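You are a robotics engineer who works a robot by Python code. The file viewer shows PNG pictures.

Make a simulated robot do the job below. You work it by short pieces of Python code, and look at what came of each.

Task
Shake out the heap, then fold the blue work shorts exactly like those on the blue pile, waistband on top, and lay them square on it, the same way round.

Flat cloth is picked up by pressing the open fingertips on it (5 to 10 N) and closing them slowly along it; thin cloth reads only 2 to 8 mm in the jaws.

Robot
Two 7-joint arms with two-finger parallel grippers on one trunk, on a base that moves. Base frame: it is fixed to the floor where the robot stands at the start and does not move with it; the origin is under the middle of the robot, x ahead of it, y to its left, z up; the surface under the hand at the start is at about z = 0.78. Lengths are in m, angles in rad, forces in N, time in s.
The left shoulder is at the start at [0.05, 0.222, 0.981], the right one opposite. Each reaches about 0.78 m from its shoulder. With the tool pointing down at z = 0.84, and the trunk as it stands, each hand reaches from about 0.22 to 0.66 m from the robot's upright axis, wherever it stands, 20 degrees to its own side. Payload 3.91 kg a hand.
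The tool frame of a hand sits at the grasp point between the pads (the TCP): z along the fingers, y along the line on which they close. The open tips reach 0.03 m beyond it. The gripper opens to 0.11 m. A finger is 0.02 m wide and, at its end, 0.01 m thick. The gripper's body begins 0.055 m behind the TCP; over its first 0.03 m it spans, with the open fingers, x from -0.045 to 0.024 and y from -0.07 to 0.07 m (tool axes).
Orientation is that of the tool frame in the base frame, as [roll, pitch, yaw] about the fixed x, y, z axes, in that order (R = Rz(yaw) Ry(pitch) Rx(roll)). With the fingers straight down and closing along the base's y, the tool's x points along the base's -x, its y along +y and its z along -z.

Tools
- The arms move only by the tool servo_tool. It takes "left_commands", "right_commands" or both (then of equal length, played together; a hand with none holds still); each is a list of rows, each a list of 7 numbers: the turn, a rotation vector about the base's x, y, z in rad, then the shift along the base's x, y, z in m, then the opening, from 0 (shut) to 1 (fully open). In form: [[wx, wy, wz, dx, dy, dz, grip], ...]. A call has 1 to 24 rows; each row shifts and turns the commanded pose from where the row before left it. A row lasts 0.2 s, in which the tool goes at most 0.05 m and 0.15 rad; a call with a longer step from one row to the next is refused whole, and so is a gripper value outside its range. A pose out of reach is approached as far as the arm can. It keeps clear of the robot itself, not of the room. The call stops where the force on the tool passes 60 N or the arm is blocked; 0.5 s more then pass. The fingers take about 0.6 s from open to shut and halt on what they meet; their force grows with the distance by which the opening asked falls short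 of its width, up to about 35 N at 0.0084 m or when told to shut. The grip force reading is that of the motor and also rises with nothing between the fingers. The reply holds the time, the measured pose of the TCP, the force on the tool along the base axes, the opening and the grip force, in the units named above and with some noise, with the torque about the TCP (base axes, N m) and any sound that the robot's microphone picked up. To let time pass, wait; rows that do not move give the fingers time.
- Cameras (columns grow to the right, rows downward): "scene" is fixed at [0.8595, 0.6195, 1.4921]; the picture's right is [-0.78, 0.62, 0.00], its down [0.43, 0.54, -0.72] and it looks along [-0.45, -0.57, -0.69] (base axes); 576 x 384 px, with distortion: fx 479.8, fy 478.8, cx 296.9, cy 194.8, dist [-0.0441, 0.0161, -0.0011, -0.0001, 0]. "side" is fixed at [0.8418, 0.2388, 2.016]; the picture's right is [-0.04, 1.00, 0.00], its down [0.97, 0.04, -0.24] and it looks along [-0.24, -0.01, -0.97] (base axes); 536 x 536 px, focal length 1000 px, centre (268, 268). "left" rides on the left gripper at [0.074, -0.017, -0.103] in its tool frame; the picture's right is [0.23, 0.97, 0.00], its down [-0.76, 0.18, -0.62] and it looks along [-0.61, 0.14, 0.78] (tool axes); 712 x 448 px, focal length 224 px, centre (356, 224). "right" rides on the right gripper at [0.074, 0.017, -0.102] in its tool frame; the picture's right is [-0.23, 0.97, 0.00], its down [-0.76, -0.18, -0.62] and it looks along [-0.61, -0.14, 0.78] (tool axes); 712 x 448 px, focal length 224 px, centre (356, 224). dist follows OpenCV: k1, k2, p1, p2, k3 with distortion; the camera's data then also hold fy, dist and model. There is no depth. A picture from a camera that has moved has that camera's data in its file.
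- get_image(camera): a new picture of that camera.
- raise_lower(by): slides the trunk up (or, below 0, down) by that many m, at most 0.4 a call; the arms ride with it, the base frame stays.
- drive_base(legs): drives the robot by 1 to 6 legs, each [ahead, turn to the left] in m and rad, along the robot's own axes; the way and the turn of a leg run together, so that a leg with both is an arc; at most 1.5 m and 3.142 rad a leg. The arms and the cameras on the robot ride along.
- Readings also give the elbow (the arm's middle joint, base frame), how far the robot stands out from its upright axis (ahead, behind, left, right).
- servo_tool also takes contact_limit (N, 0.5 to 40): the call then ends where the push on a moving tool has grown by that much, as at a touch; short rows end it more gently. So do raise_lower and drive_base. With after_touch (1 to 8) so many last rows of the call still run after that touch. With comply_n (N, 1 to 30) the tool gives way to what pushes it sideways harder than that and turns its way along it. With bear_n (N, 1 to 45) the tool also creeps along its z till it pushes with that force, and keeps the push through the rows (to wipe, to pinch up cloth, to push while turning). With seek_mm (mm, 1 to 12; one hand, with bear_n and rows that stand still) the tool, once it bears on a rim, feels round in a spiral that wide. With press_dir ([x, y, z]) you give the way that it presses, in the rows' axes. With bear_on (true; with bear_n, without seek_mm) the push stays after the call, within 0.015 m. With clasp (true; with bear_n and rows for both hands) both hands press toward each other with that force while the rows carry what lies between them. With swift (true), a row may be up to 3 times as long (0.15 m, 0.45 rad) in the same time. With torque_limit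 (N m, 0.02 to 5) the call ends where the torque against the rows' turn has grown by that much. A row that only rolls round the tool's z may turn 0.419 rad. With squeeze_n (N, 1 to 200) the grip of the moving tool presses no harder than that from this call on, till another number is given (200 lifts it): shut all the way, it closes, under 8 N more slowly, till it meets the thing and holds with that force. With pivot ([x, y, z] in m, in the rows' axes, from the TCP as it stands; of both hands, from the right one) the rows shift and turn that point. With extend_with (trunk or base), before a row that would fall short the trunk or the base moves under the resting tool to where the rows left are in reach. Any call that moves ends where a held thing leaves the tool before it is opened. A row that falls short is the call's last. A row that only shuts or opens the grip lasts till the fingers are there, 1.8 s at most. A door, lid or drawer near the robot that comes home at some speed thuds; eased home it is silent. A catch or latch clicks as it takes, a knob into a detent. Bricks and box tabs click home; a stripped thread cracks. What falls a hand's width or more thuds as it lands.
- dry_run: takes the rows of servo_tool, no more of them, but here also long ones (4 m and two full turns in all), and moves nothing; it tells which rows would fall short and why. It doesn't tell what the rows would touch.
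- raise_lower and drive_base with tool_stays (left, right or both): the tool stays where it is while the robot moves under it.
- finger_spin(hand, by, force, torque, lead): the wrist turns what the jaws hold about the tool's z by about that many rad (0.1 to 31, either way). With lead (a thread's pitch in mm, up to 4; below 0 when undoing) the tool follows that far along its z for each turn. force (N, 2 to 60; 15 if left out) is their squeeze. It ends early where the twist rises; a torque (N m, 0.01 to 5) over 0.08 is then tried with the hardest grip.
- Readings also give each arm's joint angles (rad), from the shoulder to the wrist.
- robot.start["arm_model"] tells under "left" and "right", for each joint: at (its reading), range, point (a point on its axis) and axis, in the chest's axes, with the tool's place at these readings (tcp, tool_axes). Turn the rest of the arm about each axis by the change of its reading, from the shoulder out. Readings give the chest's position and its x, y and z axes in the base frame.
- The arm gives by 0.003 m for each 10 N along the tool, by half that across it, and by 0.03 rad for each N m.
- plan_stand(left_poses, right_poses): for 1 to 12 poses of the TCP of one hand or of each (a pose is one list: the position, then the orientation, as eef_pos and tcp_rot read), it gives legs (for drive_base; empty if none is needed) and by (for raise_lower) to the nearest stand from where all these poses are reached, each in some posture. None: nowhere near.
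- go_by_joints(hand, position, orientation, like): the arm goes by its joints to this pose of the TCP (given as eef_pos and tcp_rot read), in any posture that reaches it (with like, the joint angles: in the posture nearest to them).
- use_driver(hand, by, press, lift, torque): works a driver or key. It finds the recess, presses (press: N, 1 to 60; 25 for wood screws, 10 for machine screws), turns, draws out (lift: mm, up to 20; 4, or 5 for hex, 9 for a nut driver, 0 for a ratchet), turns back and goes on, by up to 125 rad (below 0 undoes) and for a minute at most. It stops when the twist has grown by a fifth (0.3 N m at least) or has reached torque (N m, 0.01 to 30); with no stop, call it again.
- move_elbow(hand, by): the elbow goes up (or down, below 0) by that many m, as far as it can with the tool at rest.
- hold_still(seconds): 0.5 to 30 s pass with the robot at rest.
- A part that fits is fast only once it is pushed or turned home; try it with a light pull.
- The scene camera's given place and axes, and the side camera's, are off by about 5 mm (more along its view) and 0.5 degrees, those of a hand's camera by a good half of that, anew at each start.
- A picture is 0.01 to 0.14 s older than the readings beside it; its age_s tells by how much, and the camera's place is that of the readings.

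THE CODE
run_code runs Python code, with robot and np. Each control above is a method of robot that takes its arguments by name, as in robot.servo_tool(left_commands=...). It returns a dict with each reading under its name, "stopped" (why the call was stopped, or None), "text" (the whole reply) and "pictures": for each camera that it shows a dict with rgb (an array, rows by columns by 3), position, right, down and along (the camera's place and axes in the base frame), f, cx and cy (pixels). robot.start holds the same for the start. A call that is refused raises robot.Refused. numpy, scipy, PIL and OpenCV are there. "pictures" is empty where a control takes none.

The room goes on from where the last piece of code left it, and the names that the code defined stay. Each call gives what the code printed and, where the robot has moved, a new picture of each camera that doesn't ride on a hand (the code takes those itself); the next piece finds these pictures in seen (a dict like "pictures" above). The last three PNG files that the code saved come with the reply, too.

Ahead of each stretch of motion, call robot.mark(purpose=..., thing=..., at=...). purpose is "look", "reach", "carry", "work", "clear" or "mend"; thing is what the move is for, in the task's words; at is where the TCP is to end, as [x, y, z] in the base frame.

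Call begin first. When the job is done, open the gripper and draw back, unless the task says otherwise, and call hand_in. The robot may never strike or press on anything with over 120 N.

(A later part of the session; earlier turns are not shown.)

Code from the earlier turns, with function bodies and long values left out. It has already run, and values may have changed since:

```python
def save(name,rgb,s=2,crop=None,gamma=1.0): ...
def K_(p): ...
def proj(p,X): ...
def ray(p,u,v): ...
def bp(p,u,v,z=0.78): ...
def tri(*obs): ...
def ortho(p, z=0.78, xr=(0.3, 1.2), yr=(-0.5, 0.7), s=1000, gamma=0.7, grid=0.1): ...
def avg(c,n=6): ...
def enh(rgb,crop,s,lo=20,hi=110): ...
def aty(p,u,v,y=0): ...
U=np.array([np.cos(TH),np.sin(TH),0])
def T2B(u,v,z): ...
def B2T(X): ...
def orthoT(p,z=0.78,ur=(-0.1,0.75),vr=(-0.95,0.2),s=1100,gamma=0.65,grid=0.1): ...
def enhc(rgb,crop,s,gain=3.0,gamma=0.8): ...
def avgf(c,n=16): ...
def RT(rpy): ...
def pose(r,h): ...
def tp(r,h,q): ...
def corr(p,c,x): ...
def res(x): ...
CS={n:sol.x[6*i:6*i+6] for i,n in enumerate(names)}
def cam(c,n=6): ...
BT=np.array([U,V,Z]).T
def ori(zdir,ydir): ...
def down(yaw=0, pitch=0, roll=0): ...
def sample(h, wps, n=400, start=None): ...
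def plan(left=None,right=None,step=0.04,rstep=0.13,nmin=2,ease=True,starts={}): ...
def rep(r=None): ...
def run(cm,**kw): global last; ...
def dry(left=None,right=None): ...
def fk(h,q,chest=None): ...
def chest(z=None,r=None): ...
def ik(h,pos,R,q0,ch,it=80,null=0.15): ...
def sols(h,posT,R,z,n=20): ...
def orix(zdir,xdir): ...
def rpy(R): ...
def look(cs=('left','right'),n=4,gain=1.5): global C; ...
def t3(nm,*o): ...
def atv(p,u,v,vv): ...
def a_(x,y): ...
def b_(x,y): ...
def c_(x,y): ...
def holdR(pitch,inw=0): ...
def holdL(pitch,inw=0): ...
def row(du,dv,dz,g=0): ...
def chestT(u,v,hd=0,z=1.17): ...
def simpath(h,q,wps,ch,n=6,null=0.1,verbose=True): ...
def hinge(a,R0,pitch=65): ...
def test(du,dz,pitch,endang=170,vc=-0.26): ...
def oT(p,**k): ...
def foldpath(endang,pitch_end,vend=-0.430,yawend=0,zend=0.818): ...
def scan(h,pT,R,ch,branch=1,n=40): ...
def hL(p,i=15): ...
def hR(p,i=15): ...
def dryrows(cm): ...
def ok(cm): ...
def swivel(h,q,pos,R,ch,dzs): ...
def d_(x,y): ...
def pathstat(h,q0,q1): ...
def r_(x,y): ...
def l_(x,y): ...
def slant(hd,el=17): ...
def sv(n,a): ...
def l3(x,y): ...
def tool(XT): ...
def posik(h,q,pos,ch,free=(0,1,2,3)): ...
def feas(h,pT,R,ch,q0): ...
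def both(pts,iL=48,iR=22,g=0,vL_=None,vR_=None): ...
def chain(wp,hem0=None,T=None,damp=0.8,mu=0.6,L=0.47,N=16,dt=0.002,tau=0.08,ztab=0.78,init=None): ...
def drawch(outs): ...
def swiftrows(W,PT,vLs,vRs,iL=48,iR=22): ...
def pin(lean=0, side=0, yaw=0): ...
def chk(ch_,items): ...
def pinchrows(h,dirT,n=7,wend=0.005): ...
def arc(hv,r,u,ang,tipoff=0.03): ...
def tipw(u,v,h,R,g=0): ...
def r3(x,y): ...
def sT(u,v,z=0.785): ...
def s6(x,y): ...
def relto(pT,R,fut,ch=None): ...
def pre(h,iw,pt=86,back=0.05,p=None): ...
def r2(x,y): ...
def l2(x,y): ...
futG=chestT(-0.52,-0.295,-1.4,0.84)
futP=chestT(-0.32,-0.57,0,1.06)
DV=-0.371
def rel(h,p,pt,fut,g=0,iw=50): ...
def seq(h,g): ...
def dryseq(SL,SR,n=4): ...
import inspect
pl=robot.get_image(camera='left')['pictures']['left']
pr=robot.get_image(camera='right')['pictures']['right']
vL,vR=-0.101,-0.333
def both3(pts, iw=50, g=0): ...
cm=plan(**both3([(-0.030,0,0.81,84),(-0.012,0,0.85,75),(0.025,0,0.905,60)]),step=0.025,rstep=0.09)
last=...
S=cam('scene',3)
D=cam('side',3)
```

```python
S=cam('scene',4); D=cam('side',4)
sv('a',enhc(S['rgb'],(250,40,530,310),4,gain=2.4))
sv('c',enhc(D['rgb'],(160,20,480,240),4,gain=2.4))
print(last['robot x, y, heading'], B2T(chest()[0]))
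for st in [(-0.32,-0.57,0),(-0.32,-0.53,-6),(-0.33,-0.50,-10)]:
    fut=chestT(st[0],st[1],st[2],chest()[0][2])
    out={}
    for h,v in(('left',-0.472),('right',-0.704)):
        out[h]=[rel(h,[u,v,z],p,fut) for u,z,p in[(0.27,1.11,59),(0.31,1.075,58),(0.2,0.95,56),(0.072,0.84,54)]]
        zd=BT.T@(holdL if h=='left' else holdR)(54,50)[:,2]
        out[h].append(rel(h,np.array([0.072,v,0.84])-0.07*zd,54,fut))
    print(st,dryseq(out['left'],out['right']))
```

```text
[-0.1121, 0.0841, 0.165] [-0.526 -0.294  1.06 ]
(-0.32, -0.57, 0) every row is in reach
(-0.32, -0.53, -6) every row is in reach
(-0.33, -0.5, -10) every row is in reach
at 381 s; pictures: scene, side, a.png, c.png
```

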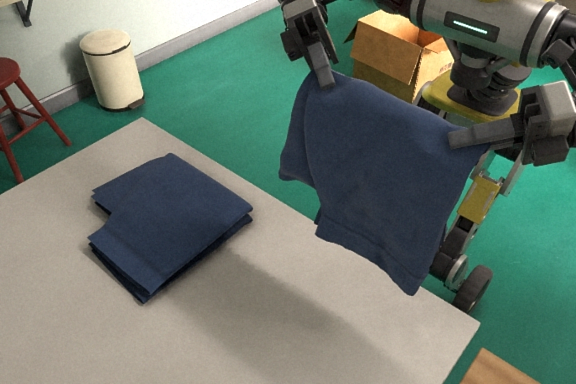

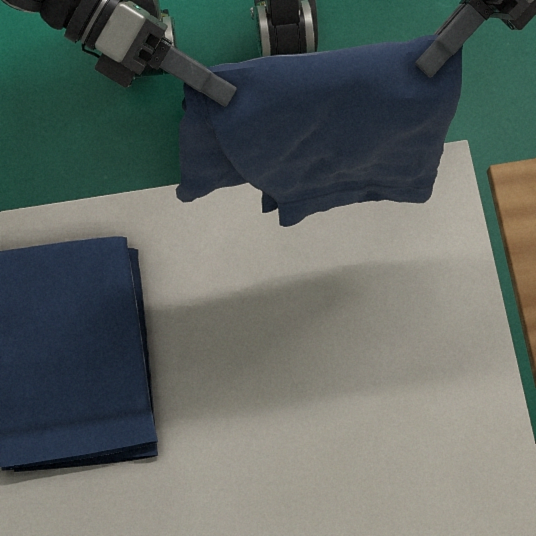

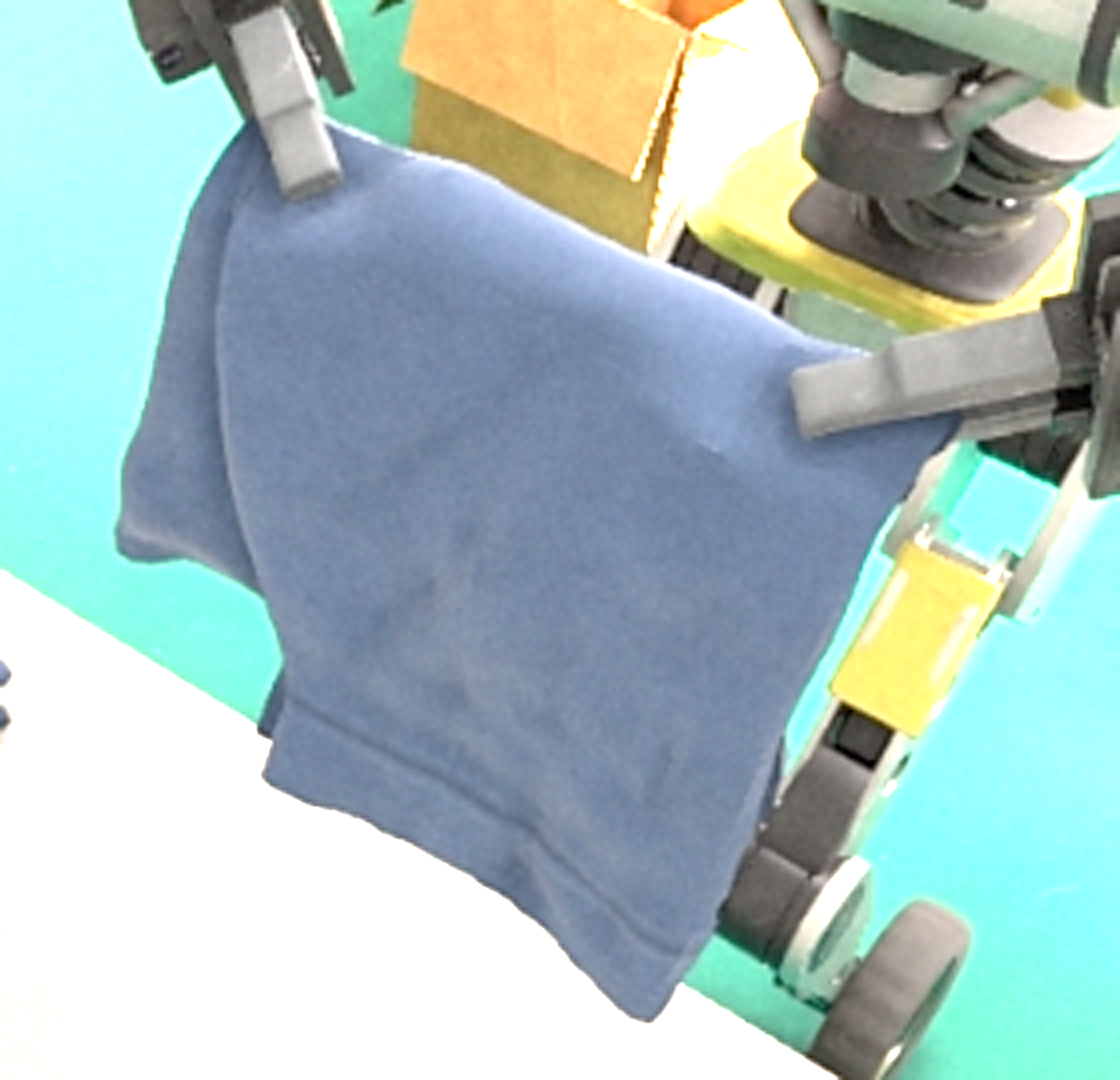

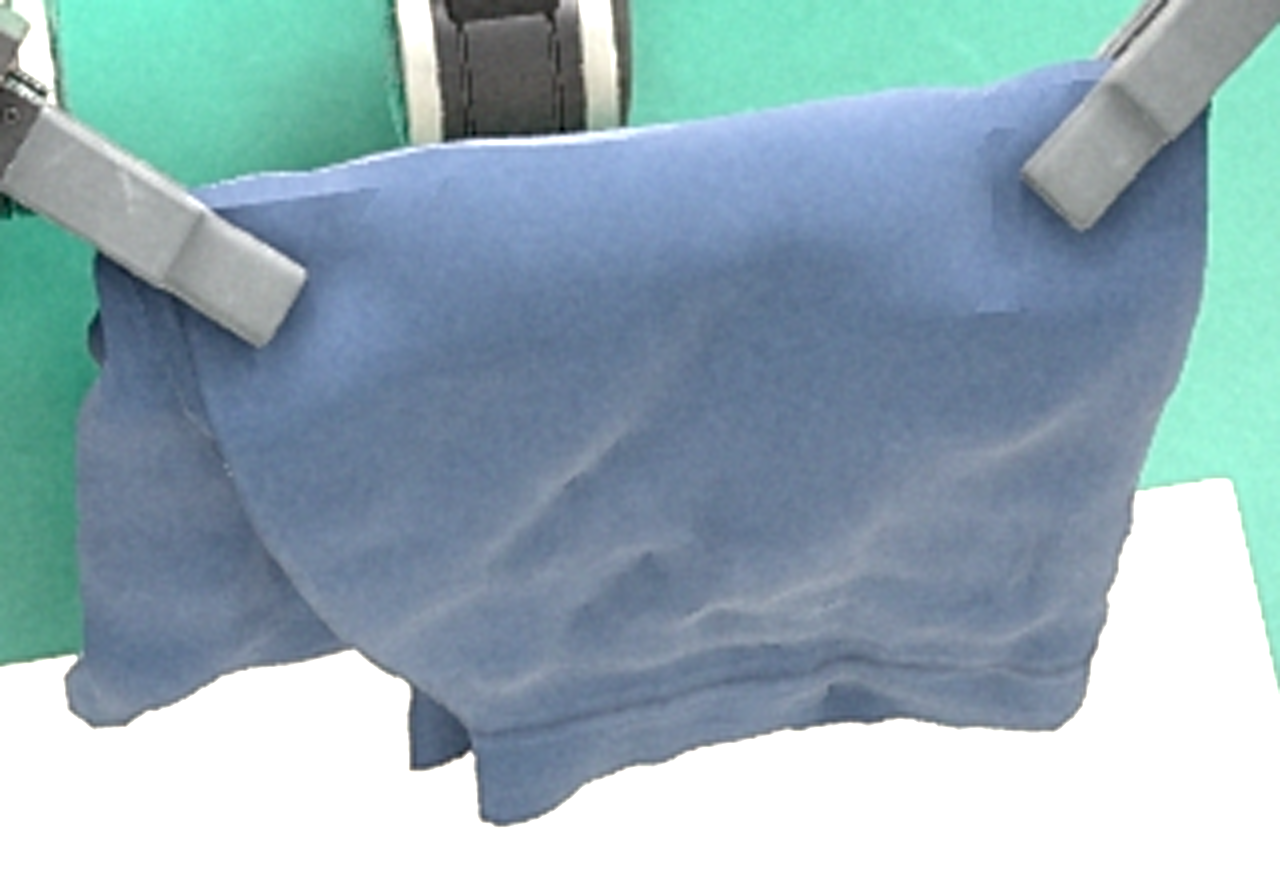

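```python
s_=lambda x,y:(S,250+(x+0.5)/4-0.5,40+(y+0.5)/4-0.5)
d_=lambda x,y:(D,160+(x+0.5)/4-0.5,20+(y+0.5)/4-0.5)
t3('waist left',s_(648,1022),d_(1066,728))
t3('waist right top',s_(264,777),d_(484,823))
t3('waist right low',s_(260,733),d_(413,768))
t3('hem outer',s_(118,548),d_(80,715))
t3('Lfingertip',s_(797,402),d_(1050,203))
t3('Rfingertip',s_(312,186),d_(283,310))
for h in('left','right'):
    p,R=pose(last,h); print(h,B2T(p+0.03*R[:,2]+(0.014*R[:,1] if R[2,1]>0 else -0.014*R[:,1])))
from scipy.optimize import least_squares
def endp(legs,x0):
    x,y,th=x0
    for a,t in legs:
        if abs(t)<1e-6: x+=a*np.cos(th); y+=a*np.sin(th)
        else: r=a/t; x+=r*(np.sin(th+t)-np.sin(th)); y-=r*(np.cos(th+t)-np.cos(th)); th+=t
    return np.array([x,y,th])
hd0=0.165-np.arctan2(U[1],U[0]); x0=np.array([-0.526,-0.294,hd0]); print(np.degrees(hd0))
for tg in [(-0.32,-0.53,-6),(-0.33,-0.50,-10),(-0.33,-0.48,-15)]:
    r=least_squares(lambda z:endp([[0.03,z[0]],[z[1],0],[0.03,z[2]]],x0)-[tg[0],tg[1],np.radians(tg[2])],[-0.8,0.2,0.7]); print(tg,r.x,r.cost)
```

```text
waist left [ 0.108 -0.097  0.891] [0.0016, 0.0016]
waist right top [ 0.114 -0.272  0.904] [0.0006, 0.0006]
waist right low [ 0.094 -0.289  0.901] [0.0003, 0.0003]
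hem outer [ 0.076 -0.382  0.938] [0.0007, 0.0007]
Lfingertip [ 0.047 -0.126  1.128] [0.0003, 0.0003]
Rfingertip [ 0.047 -0.312  1.129] [0.0004, 0.0004]
left [ 0.05  -0.124  1.131]
right [ 0.049 -0.31   1.132]
-1.9461963803414164
(-0.32, -0.53, -6) [-0.897  0.259  0.826] 5.839996653548832e-17
(-0.33, -0.5, -10) [-0.855  0.229  0.714] 2.8578013560136027e-21
(-0.33, -0.48, -15) [-0.798  0.214  0.57 ] 6.539891128930844e-18
at 381 s; pictures: none, as the robot has not moved
```

```python
last=robot.drive_base(legs=[[0.03,-0.855],[0.229,0],[0.03,0.714]]); rep()
print(last['robot x, y, heading'],B2T(chest()[0]),np.degrees(last['robot x, y, heading'][2]-np.arctan2(U[1],U[0])))
```

```text
t 386.8 stopped None chest z 1.0597
left T [ 0.245 -0.373  1.129] z [ 0.46  -0.828 -0.322] y [-0.499  0.059 -0.865] F [-1.2, -1.8, -0.6] w 0.0084 gf 30.8 q [1.147, 0.834, -0.45, 1.648, -1.485, 1.169, -1.45] elb [-0.017 -0.102  0.991]
right T [ 0.216 -0.604  1.13 ] z [ 0.65   0.69  -0.319] y [ 0.494 -0.066  0.867] F [-2.8, 0.4, -2.4] w 0.009 gf 29.0 q [2.323, 0.581, -2.185, 1.662, -0.284, 0.206, -1.873] elb [-0.141 -0.901  1.227]
[0.1277, -0.0745, 0.047] [-0.327 -0.495  1.06 ] -8.707098362885132
at 387 s; pictures: scene, side
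```

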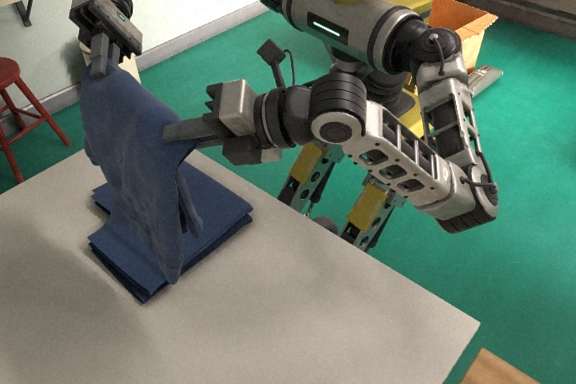

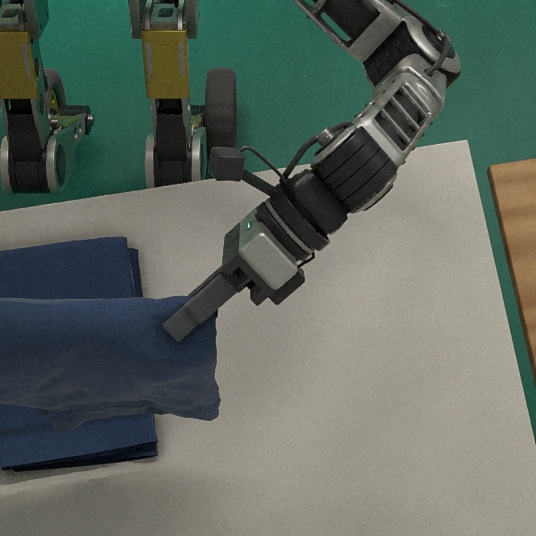

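```python
vL,vR=-0.470,-0.702
cm=plan(**both3([(0.255,0,1.10,60),(0.265,0,1.066,59)]),step=0.022,rstep=0.06)
print(len(cm['left_commands']))
if ok(cm):
    run(cm); rep()
```

```text
8
every row is in reach
["left joints allow a turn about the tool's z of: [1.92, -4.887]", "right joints allow a turn about the tool's z of: [5.76, -1.047]"]
t 390.4 stopped None chest z 1.0597
left T [ 0.265 -0.47   1.065] z [ 0.55  -0.766 -0.332] y [-0.517  0.    -0.856] F [0.7, -0.3, -1.1] w 0.0084 gf 30.1 q [1.107, 0.668, -0.66, 1.724, -1.887, 0.962, -1.154] elb [ 0.003 -0.145  0.966]
right T [ 0.265 -0.701  1.066] z [ 0.551  0.768 -0.327] y [0.509 0.001 0.861] F [-2.8, -0.3, -1.7] w 0.009 gf 28.5 q [1.922, 0.705, -1.93, 1.286, -0.225, 0.634, -2.313] elb [-0.115 -0.935  1.135]
at 391 s; pictures: scene, side
```

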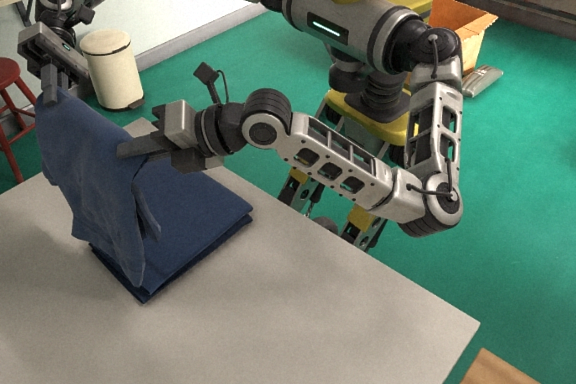

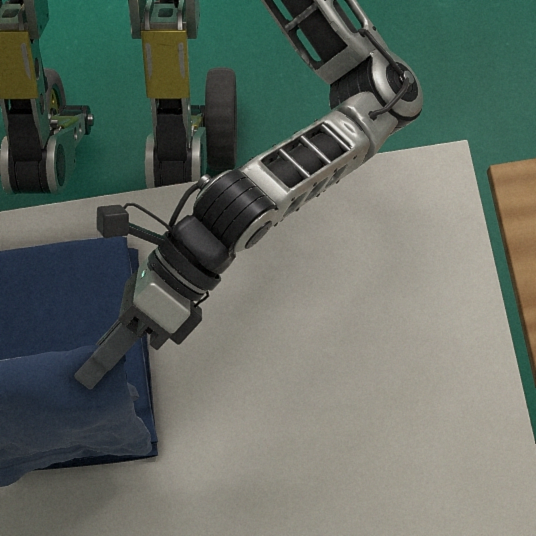

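```python
S=cam('scene',5); D=cam('side',5)
sv('a',enhc(S['rgb'],(20,70,270,320),4,gain=2.6))
sv('c',enhc(D['rgb'],(0,300,200,500),5,gain=2.6))
pl=robot.get_image(camera='left')['pictures']['left']; pr=robot.get_image(camera='right')['pictures']['right']
sv('b',np.vstack([enhc(pl['rgb'],(0,0,712,448),1.3,gain=1.5),enhc(pr['rgb'],(0,0,712,448),1.3,gain=1.5)]))
```

```text
at 391 s; pictures: a.png, c.png, b.png
```

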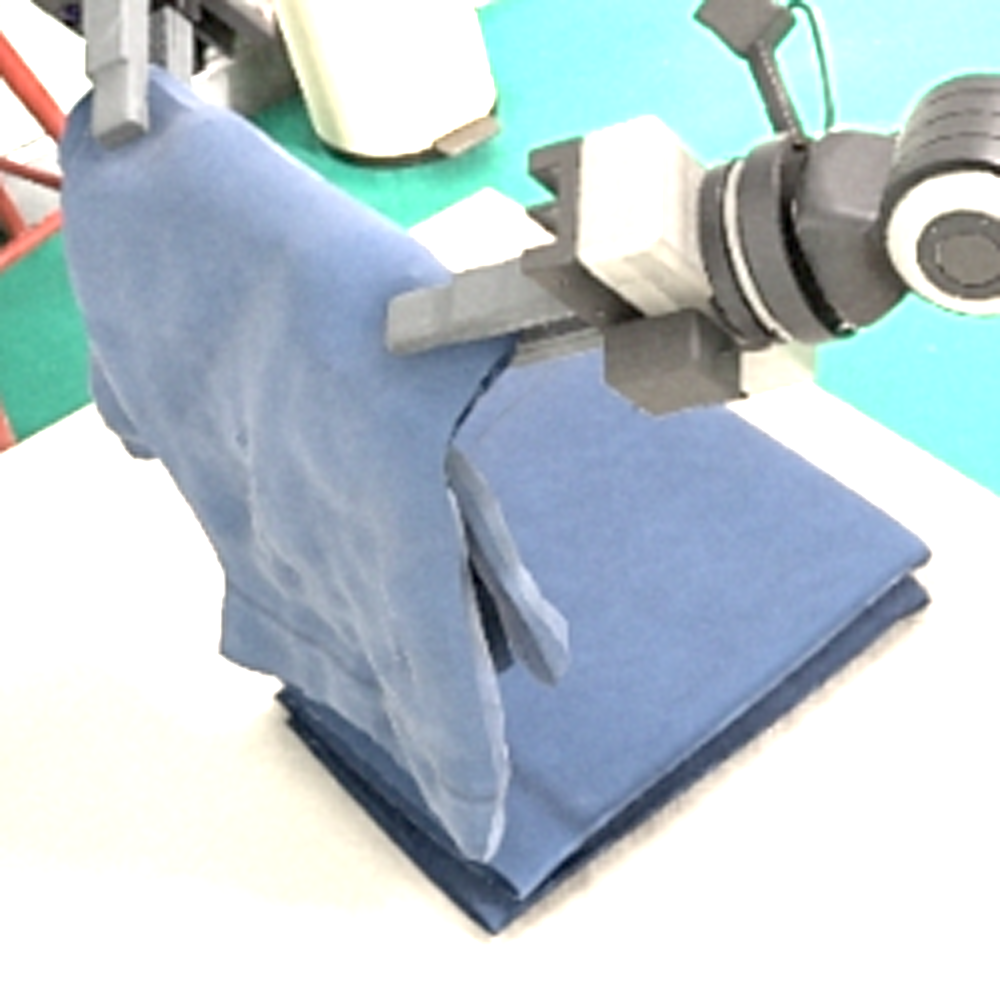

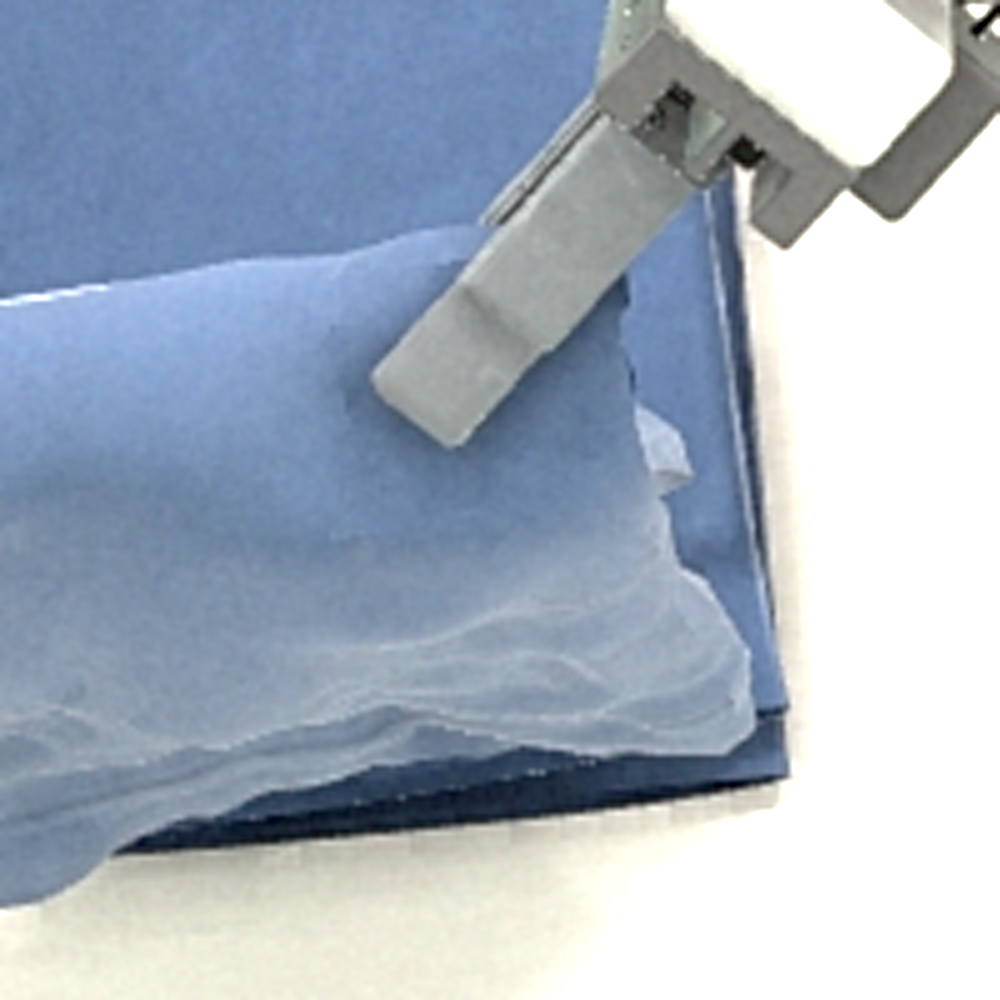

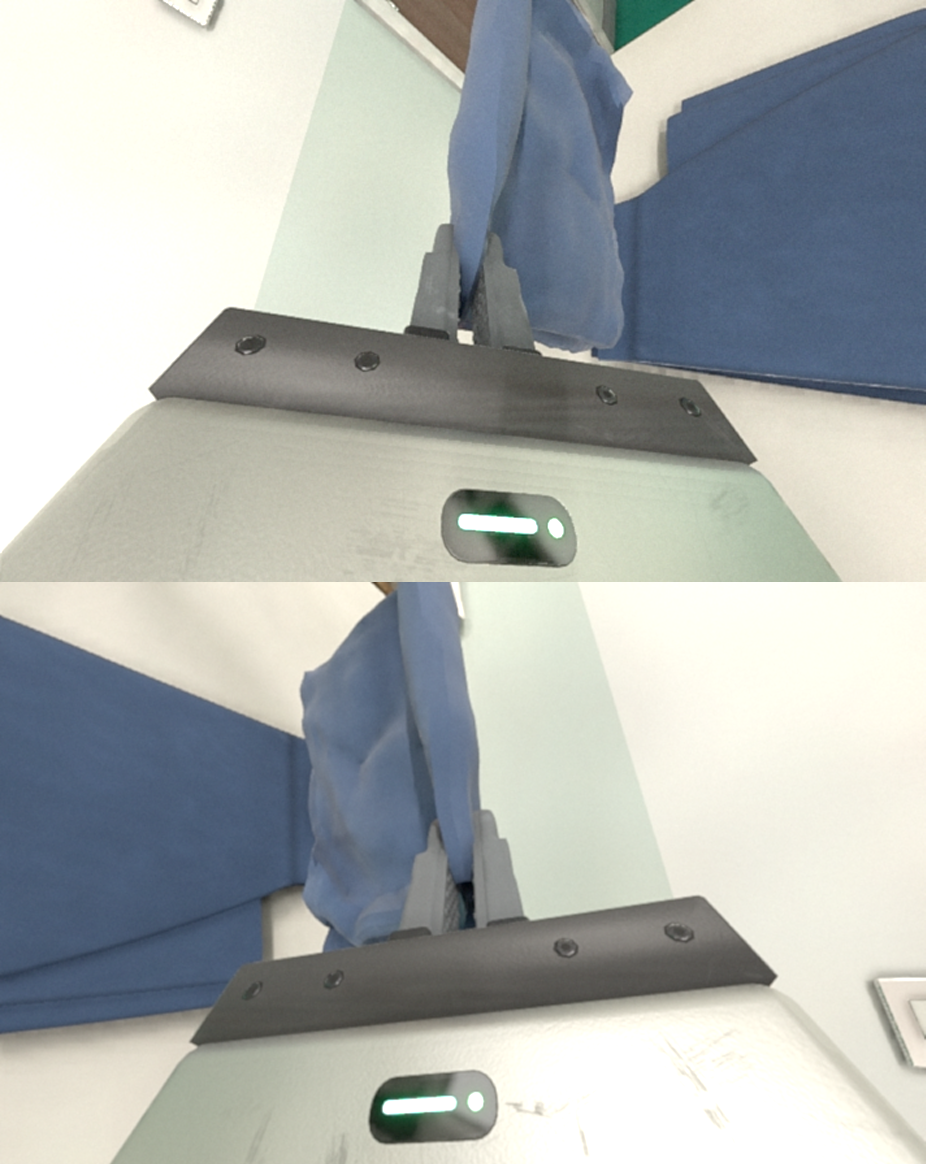

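```python
s_=lambda x,y:(S,20+(x+0.5)/4-0.5,70+(y+0.5)/4-0.5)
d_=lambda x,y:(D,(x+0.5)/5-0.5,300+(y+0.5)/5-0.5)
t3('waist left',s_(487,861),d_(735,748))
t3('pile far-left top',s_(522,897),d_(788,708))
t3('pile far-left low',s_(495,935),d_(789,776))
t3('hem inner',s_(555,683),d_(690,478))
t3('Lfingertip',s_(390,328),d_(412,415))
p,R=pose(last,'left'); print(B2T(p+0.03*R[:,2]-0.014*R[:,1]))
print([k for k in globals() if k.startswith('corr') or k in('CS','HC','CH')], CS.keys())
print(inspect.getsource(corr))
```

```text
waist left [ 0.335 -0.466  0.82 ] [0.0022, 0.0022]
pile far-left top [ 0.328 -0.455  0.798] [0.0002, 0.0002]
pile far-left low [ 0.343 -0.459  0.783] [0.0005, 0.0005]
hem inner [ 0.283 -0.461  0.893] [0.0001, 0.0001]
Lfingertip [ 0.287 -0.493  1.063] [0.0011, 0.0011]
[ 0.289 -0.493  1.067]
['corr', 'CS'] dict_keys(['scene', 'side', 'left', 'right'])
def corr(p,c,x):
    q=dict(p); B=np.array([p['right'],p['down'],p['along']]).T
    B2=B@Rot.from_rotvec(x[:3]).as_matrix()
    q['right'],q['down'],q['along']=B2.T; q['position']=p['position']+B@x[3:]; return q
at 391 s; pictures: none, as the robot has not moved
```

```python
cm=plan(**both3([(0.282,0,1.054,59),(0.283,0,1.042,59),(0.266,0,1.028,59),(0.256,0,1.005,58)]),step=0.009,rstep=0.06)
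print(len(cm['left_commands']))
def look():
    global S,D,pl,pr
    S=cam('scene',5); D=cam('side',5)
    sv('a',enhc(S['rgb'],(30,80,280,330),4,gain=2.6))
    sv('c',enhc(D['rgb'],(0,210,230,510),3.5,gain=2.6))
    pl=cam('left',2); pr=cam('right',2)
    sv('b',np.vstack([enhc(pl['rgb'],(200,0,712,360),1.8,gain=1.5),enhc(pr['rgb'],(0,0,512,360),1.8,gain=1.5)]))
if ok(cm):
    run(cm); rep(); look()
```

```text
10
every row is in reach
["left joints allow a turn about the tool's z of: [1.92, -4.887]", "right joints allow a turn about the tool's z of: [5.934, -1.047]"]
t 394.2 stopped None chest z 1.0597
left T [ 0.254 -0.47   1.006] z [ 0.548 -0.765 -0.338] y [-0.525 -0.    -0.851] F [-0.5, -0.7, -0.6] w 0.0084 gf 30.4 q [0.953, 0.712, -0.675, 1.798, -1.939, 0.855, -1.157] elb [-0.018 -0.131  0.937]
right T [ 0.256 -0.702  1.006] z [ 0.546  0.762 -0.348] y [0.536 0.002 0.844] F [-2.9, 0.6, -1.6] w 0.009 gf 28.4 q [1.803, 0.749, -1.908, 1.36, -0.257, 0.562, -2.365] elb [-0.117 -0.945  1.106]
at 395 s; pictures: scene, side, a.png, c.png, b.png
```

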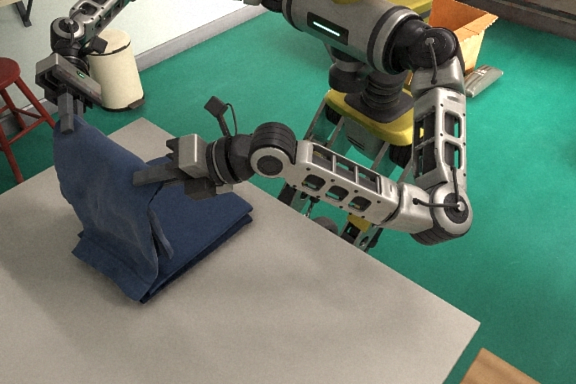

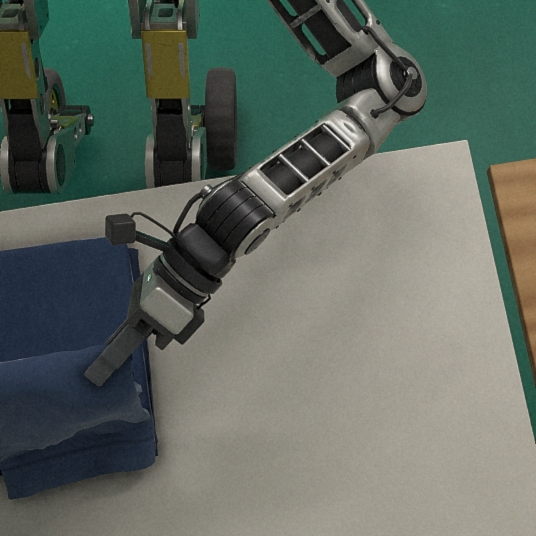

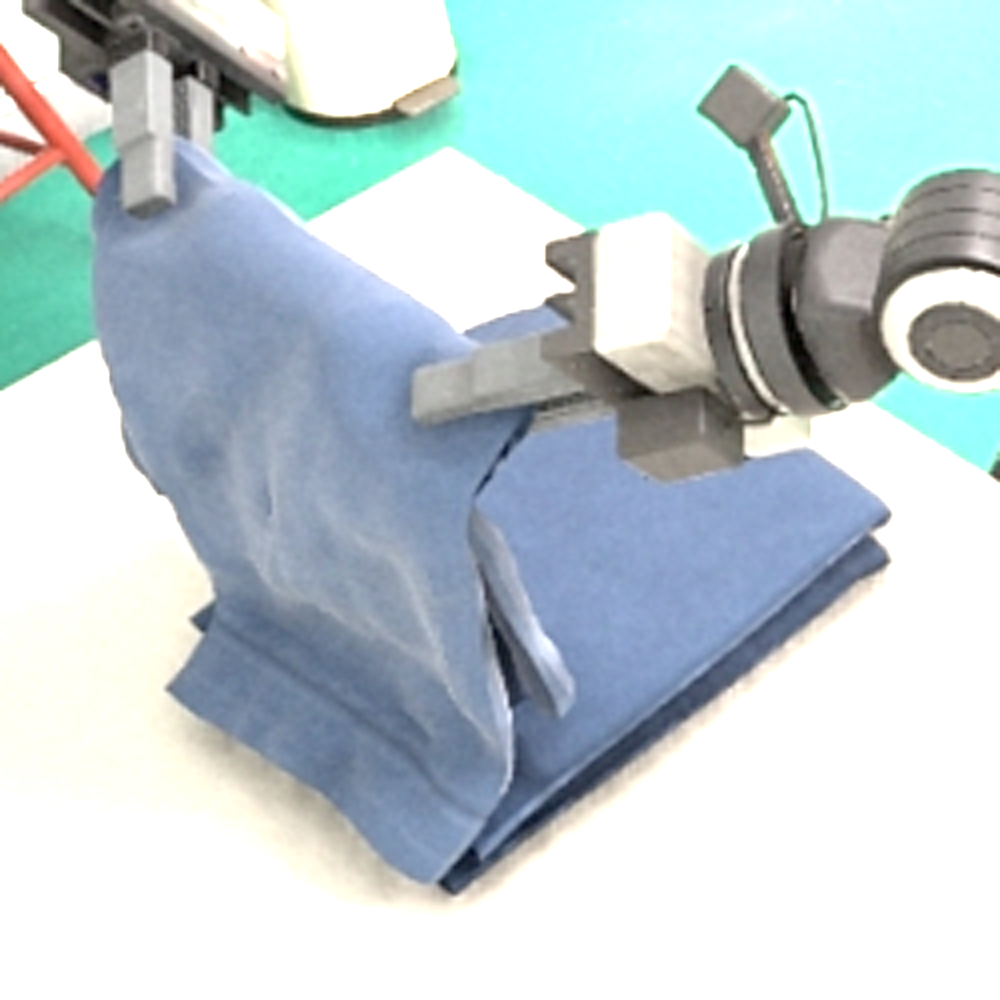

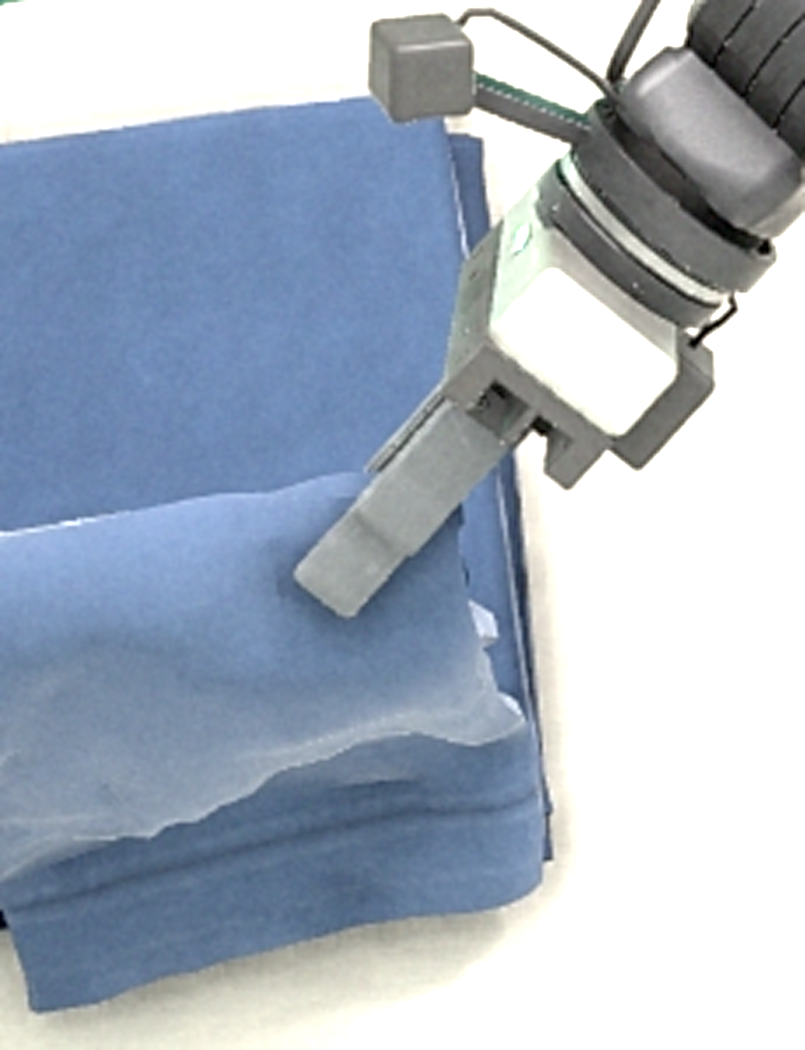

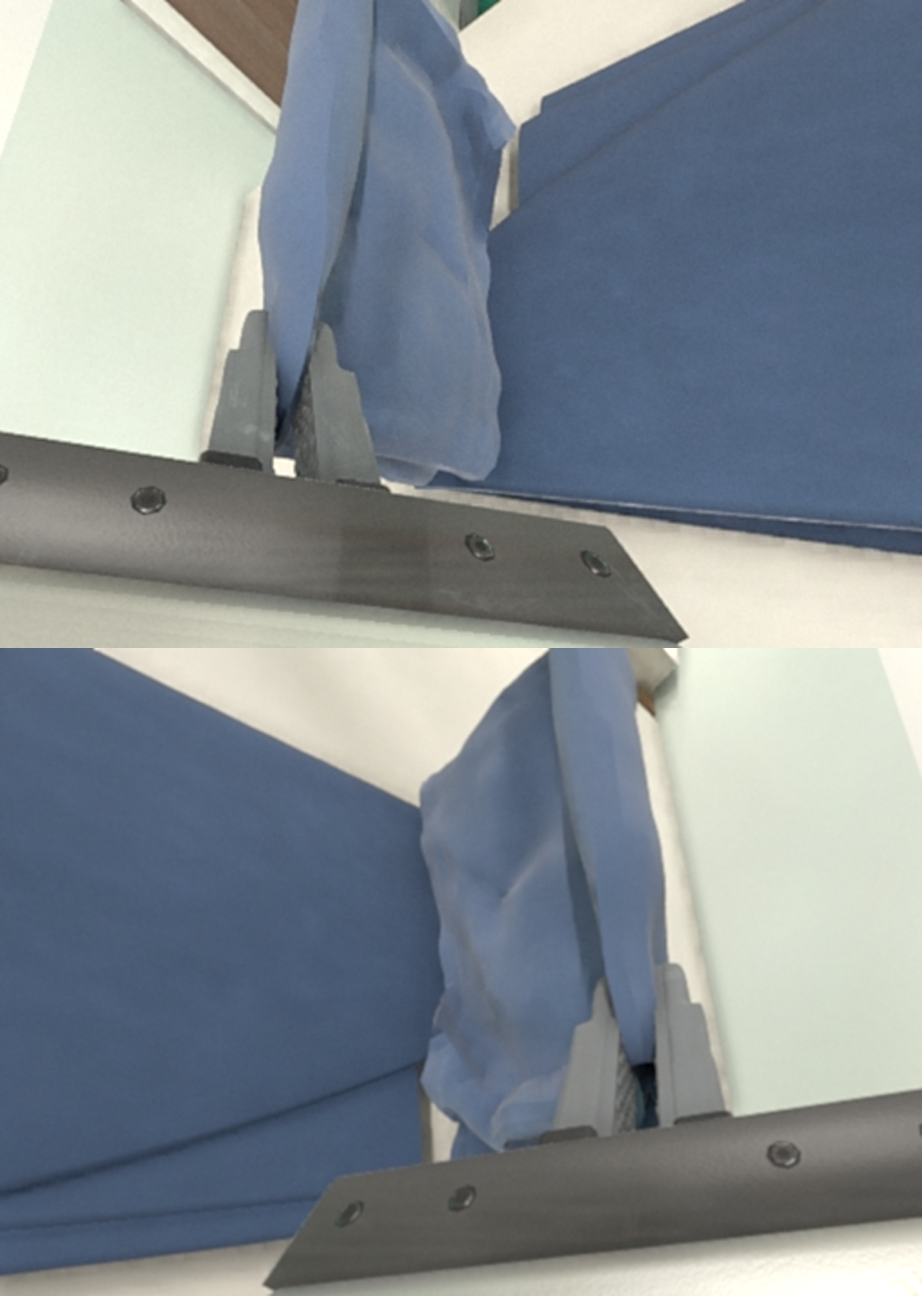

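```python
cm=plan(**both3([(0.252,0,0.984,58),(0.240,0,0.973,58),(0.214,0,0.964,57),(0.196,0,0.948,57)]),step=0.010,rstep=0.06)
print(len(cm['left_commands']))
if ok(cm):
    run(cm); rep(); look()
```

```text
11
every row is in reach
["left joints allow a turn about the tool's z of: [3.316, -4.887]", "right joints allow a turn about the tool's z of: [6.283, -1.047]"]
t 397.2 stopped None chest z 1.06
left T [ 0.196 -0.47   0.949] z [ 0.538 -0.768 -0.348] y [-0.545 -0.002 -0.838] F [-1.5, -0.5, 1.7] w 0.0084 gf 30.9 q [0.721, 0.806, -0.67, 2.032, -2.098, 0.761, -1.014] elb [-0.06  -0.103  0.909]
right T [ 0.195 -0.702  0.948] z [ 0.537  0.768 -0.348] y [0.544 0.    0.839] F [-2.5, -0.1, 0.6] w 0.009 gf 28.1 q [1.719, 0.927, -1.925, 1.655, -0.267, 0.408, -2.464] elb [-0.156 -0.976  1.082]
at 397 s; pictures: scene, side, a.png, c.png, b.png
```

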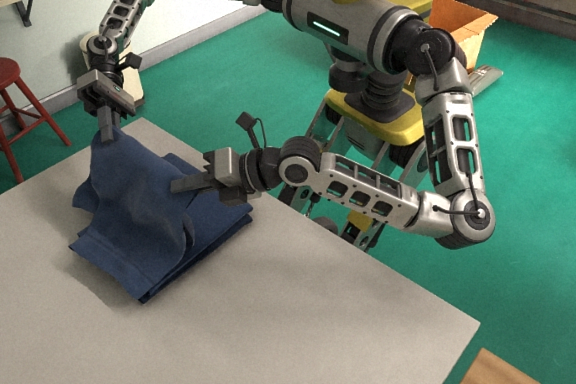

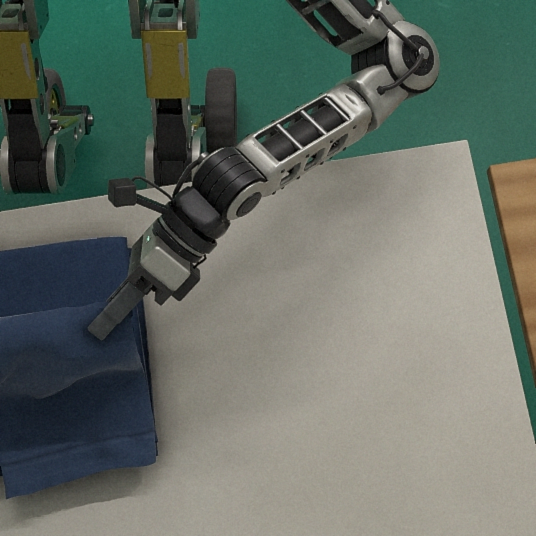

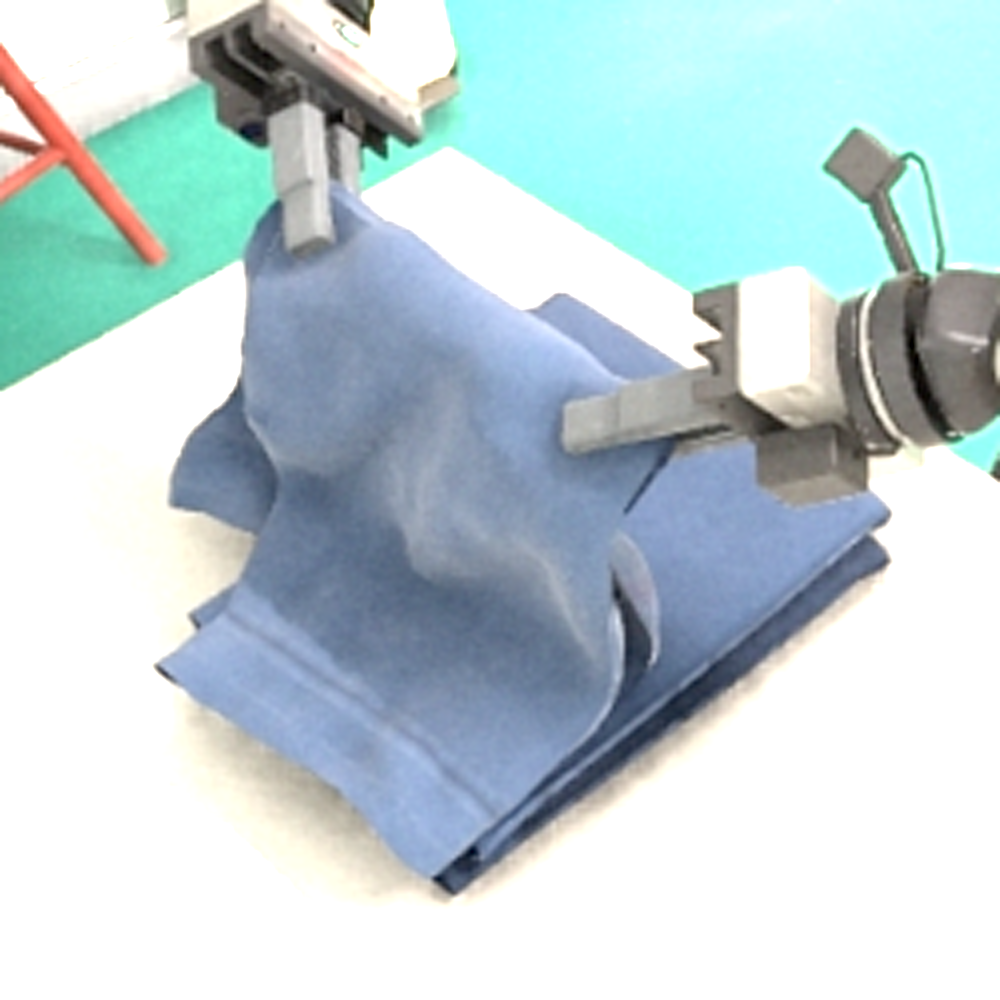

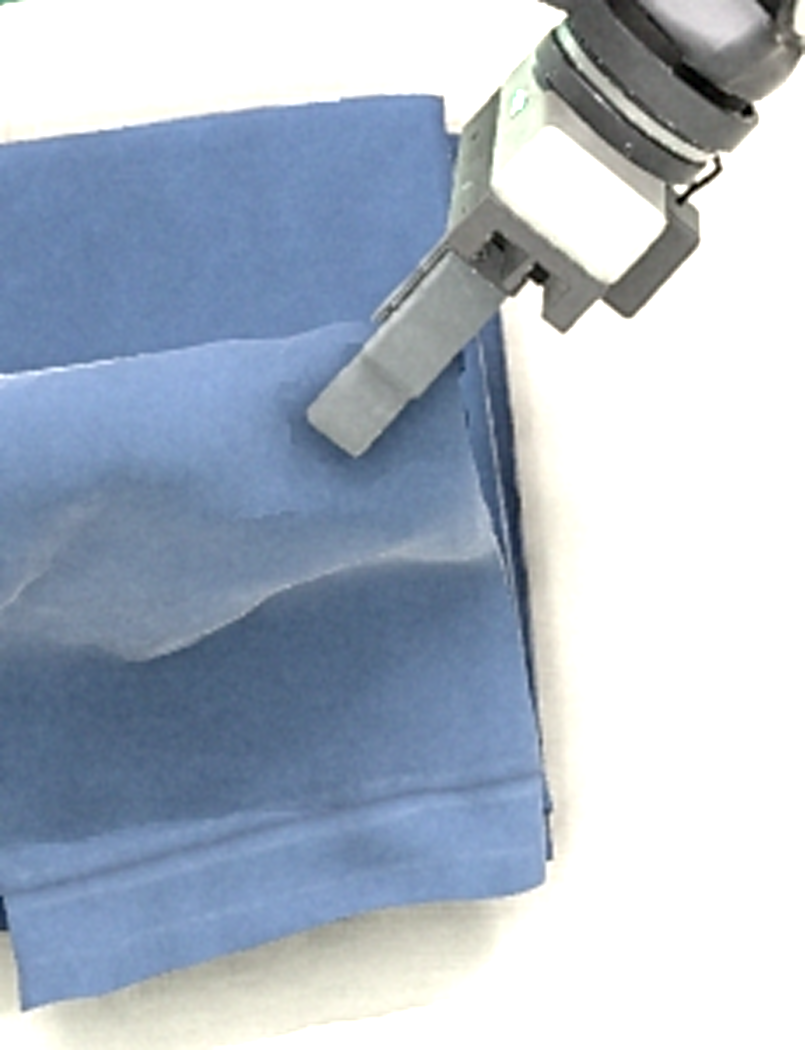

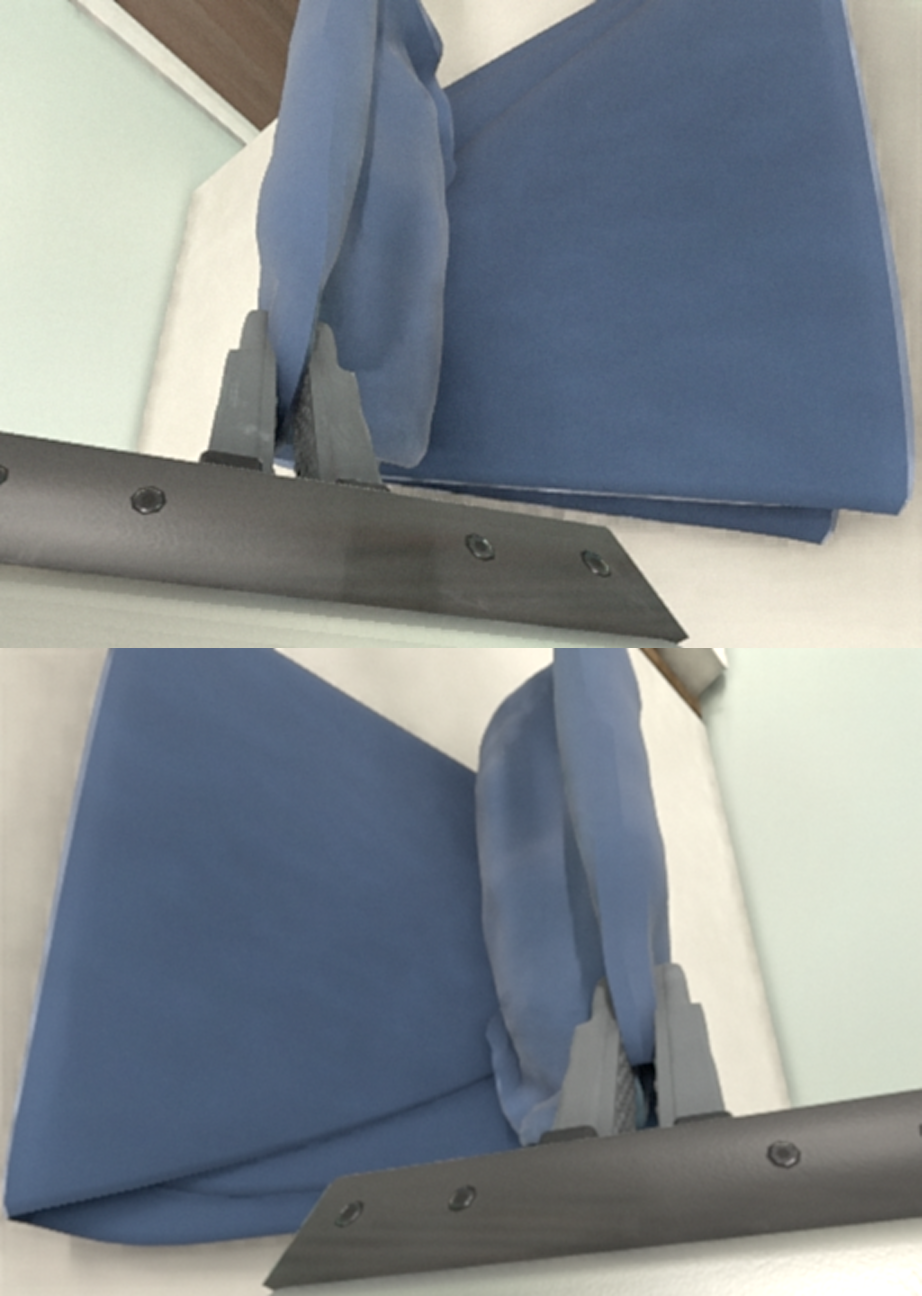

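```python
cm=plan(**both3([(0.152,0,0.908,56),(0.116,0,0.873,55),(0.100,0,0.857,55)]),step=0.013,rstep=0.06)
print(len(cm['left_commands']))
if ok(cm):
    run(cm); rep(); look()
```

```text
12
every row is in reach
["left joints allow a turn about the tool's z of: [2.793, -3.142]", "right joints allow a turn about the tool's z of: [6.283, -1.047]"]
t 400.1 stopped None chest z 1.06
left T [ 0.1   -0.47   0.857] z [ 0.529 -0.765 -0.368] y [-0.574 -0.003 -0.819] F [-1.6, -1.9, 0.8] w 0.0084 gf 30.2 q [0.272, 0.866, -0.642, 2.286, -2.491, 0.637, -0.838] elb [-0.14  -0.079  0.87 ]
right T [ 0.1   -0.702  0.857] z [ 0.528  0.766 -0.366] y [ 0.573 -0.003  0.82 ] F [-2.1, 0.3, -0.2] w 0.0087 gf 28.0 q [1.419, 1.15, -1.854, 1.953, -0.321, 0.25, -2.651] elb [-0.218 -1.005  1.033]
at 408 s; pictures: scene, side, a.png, c.png, b.png
```

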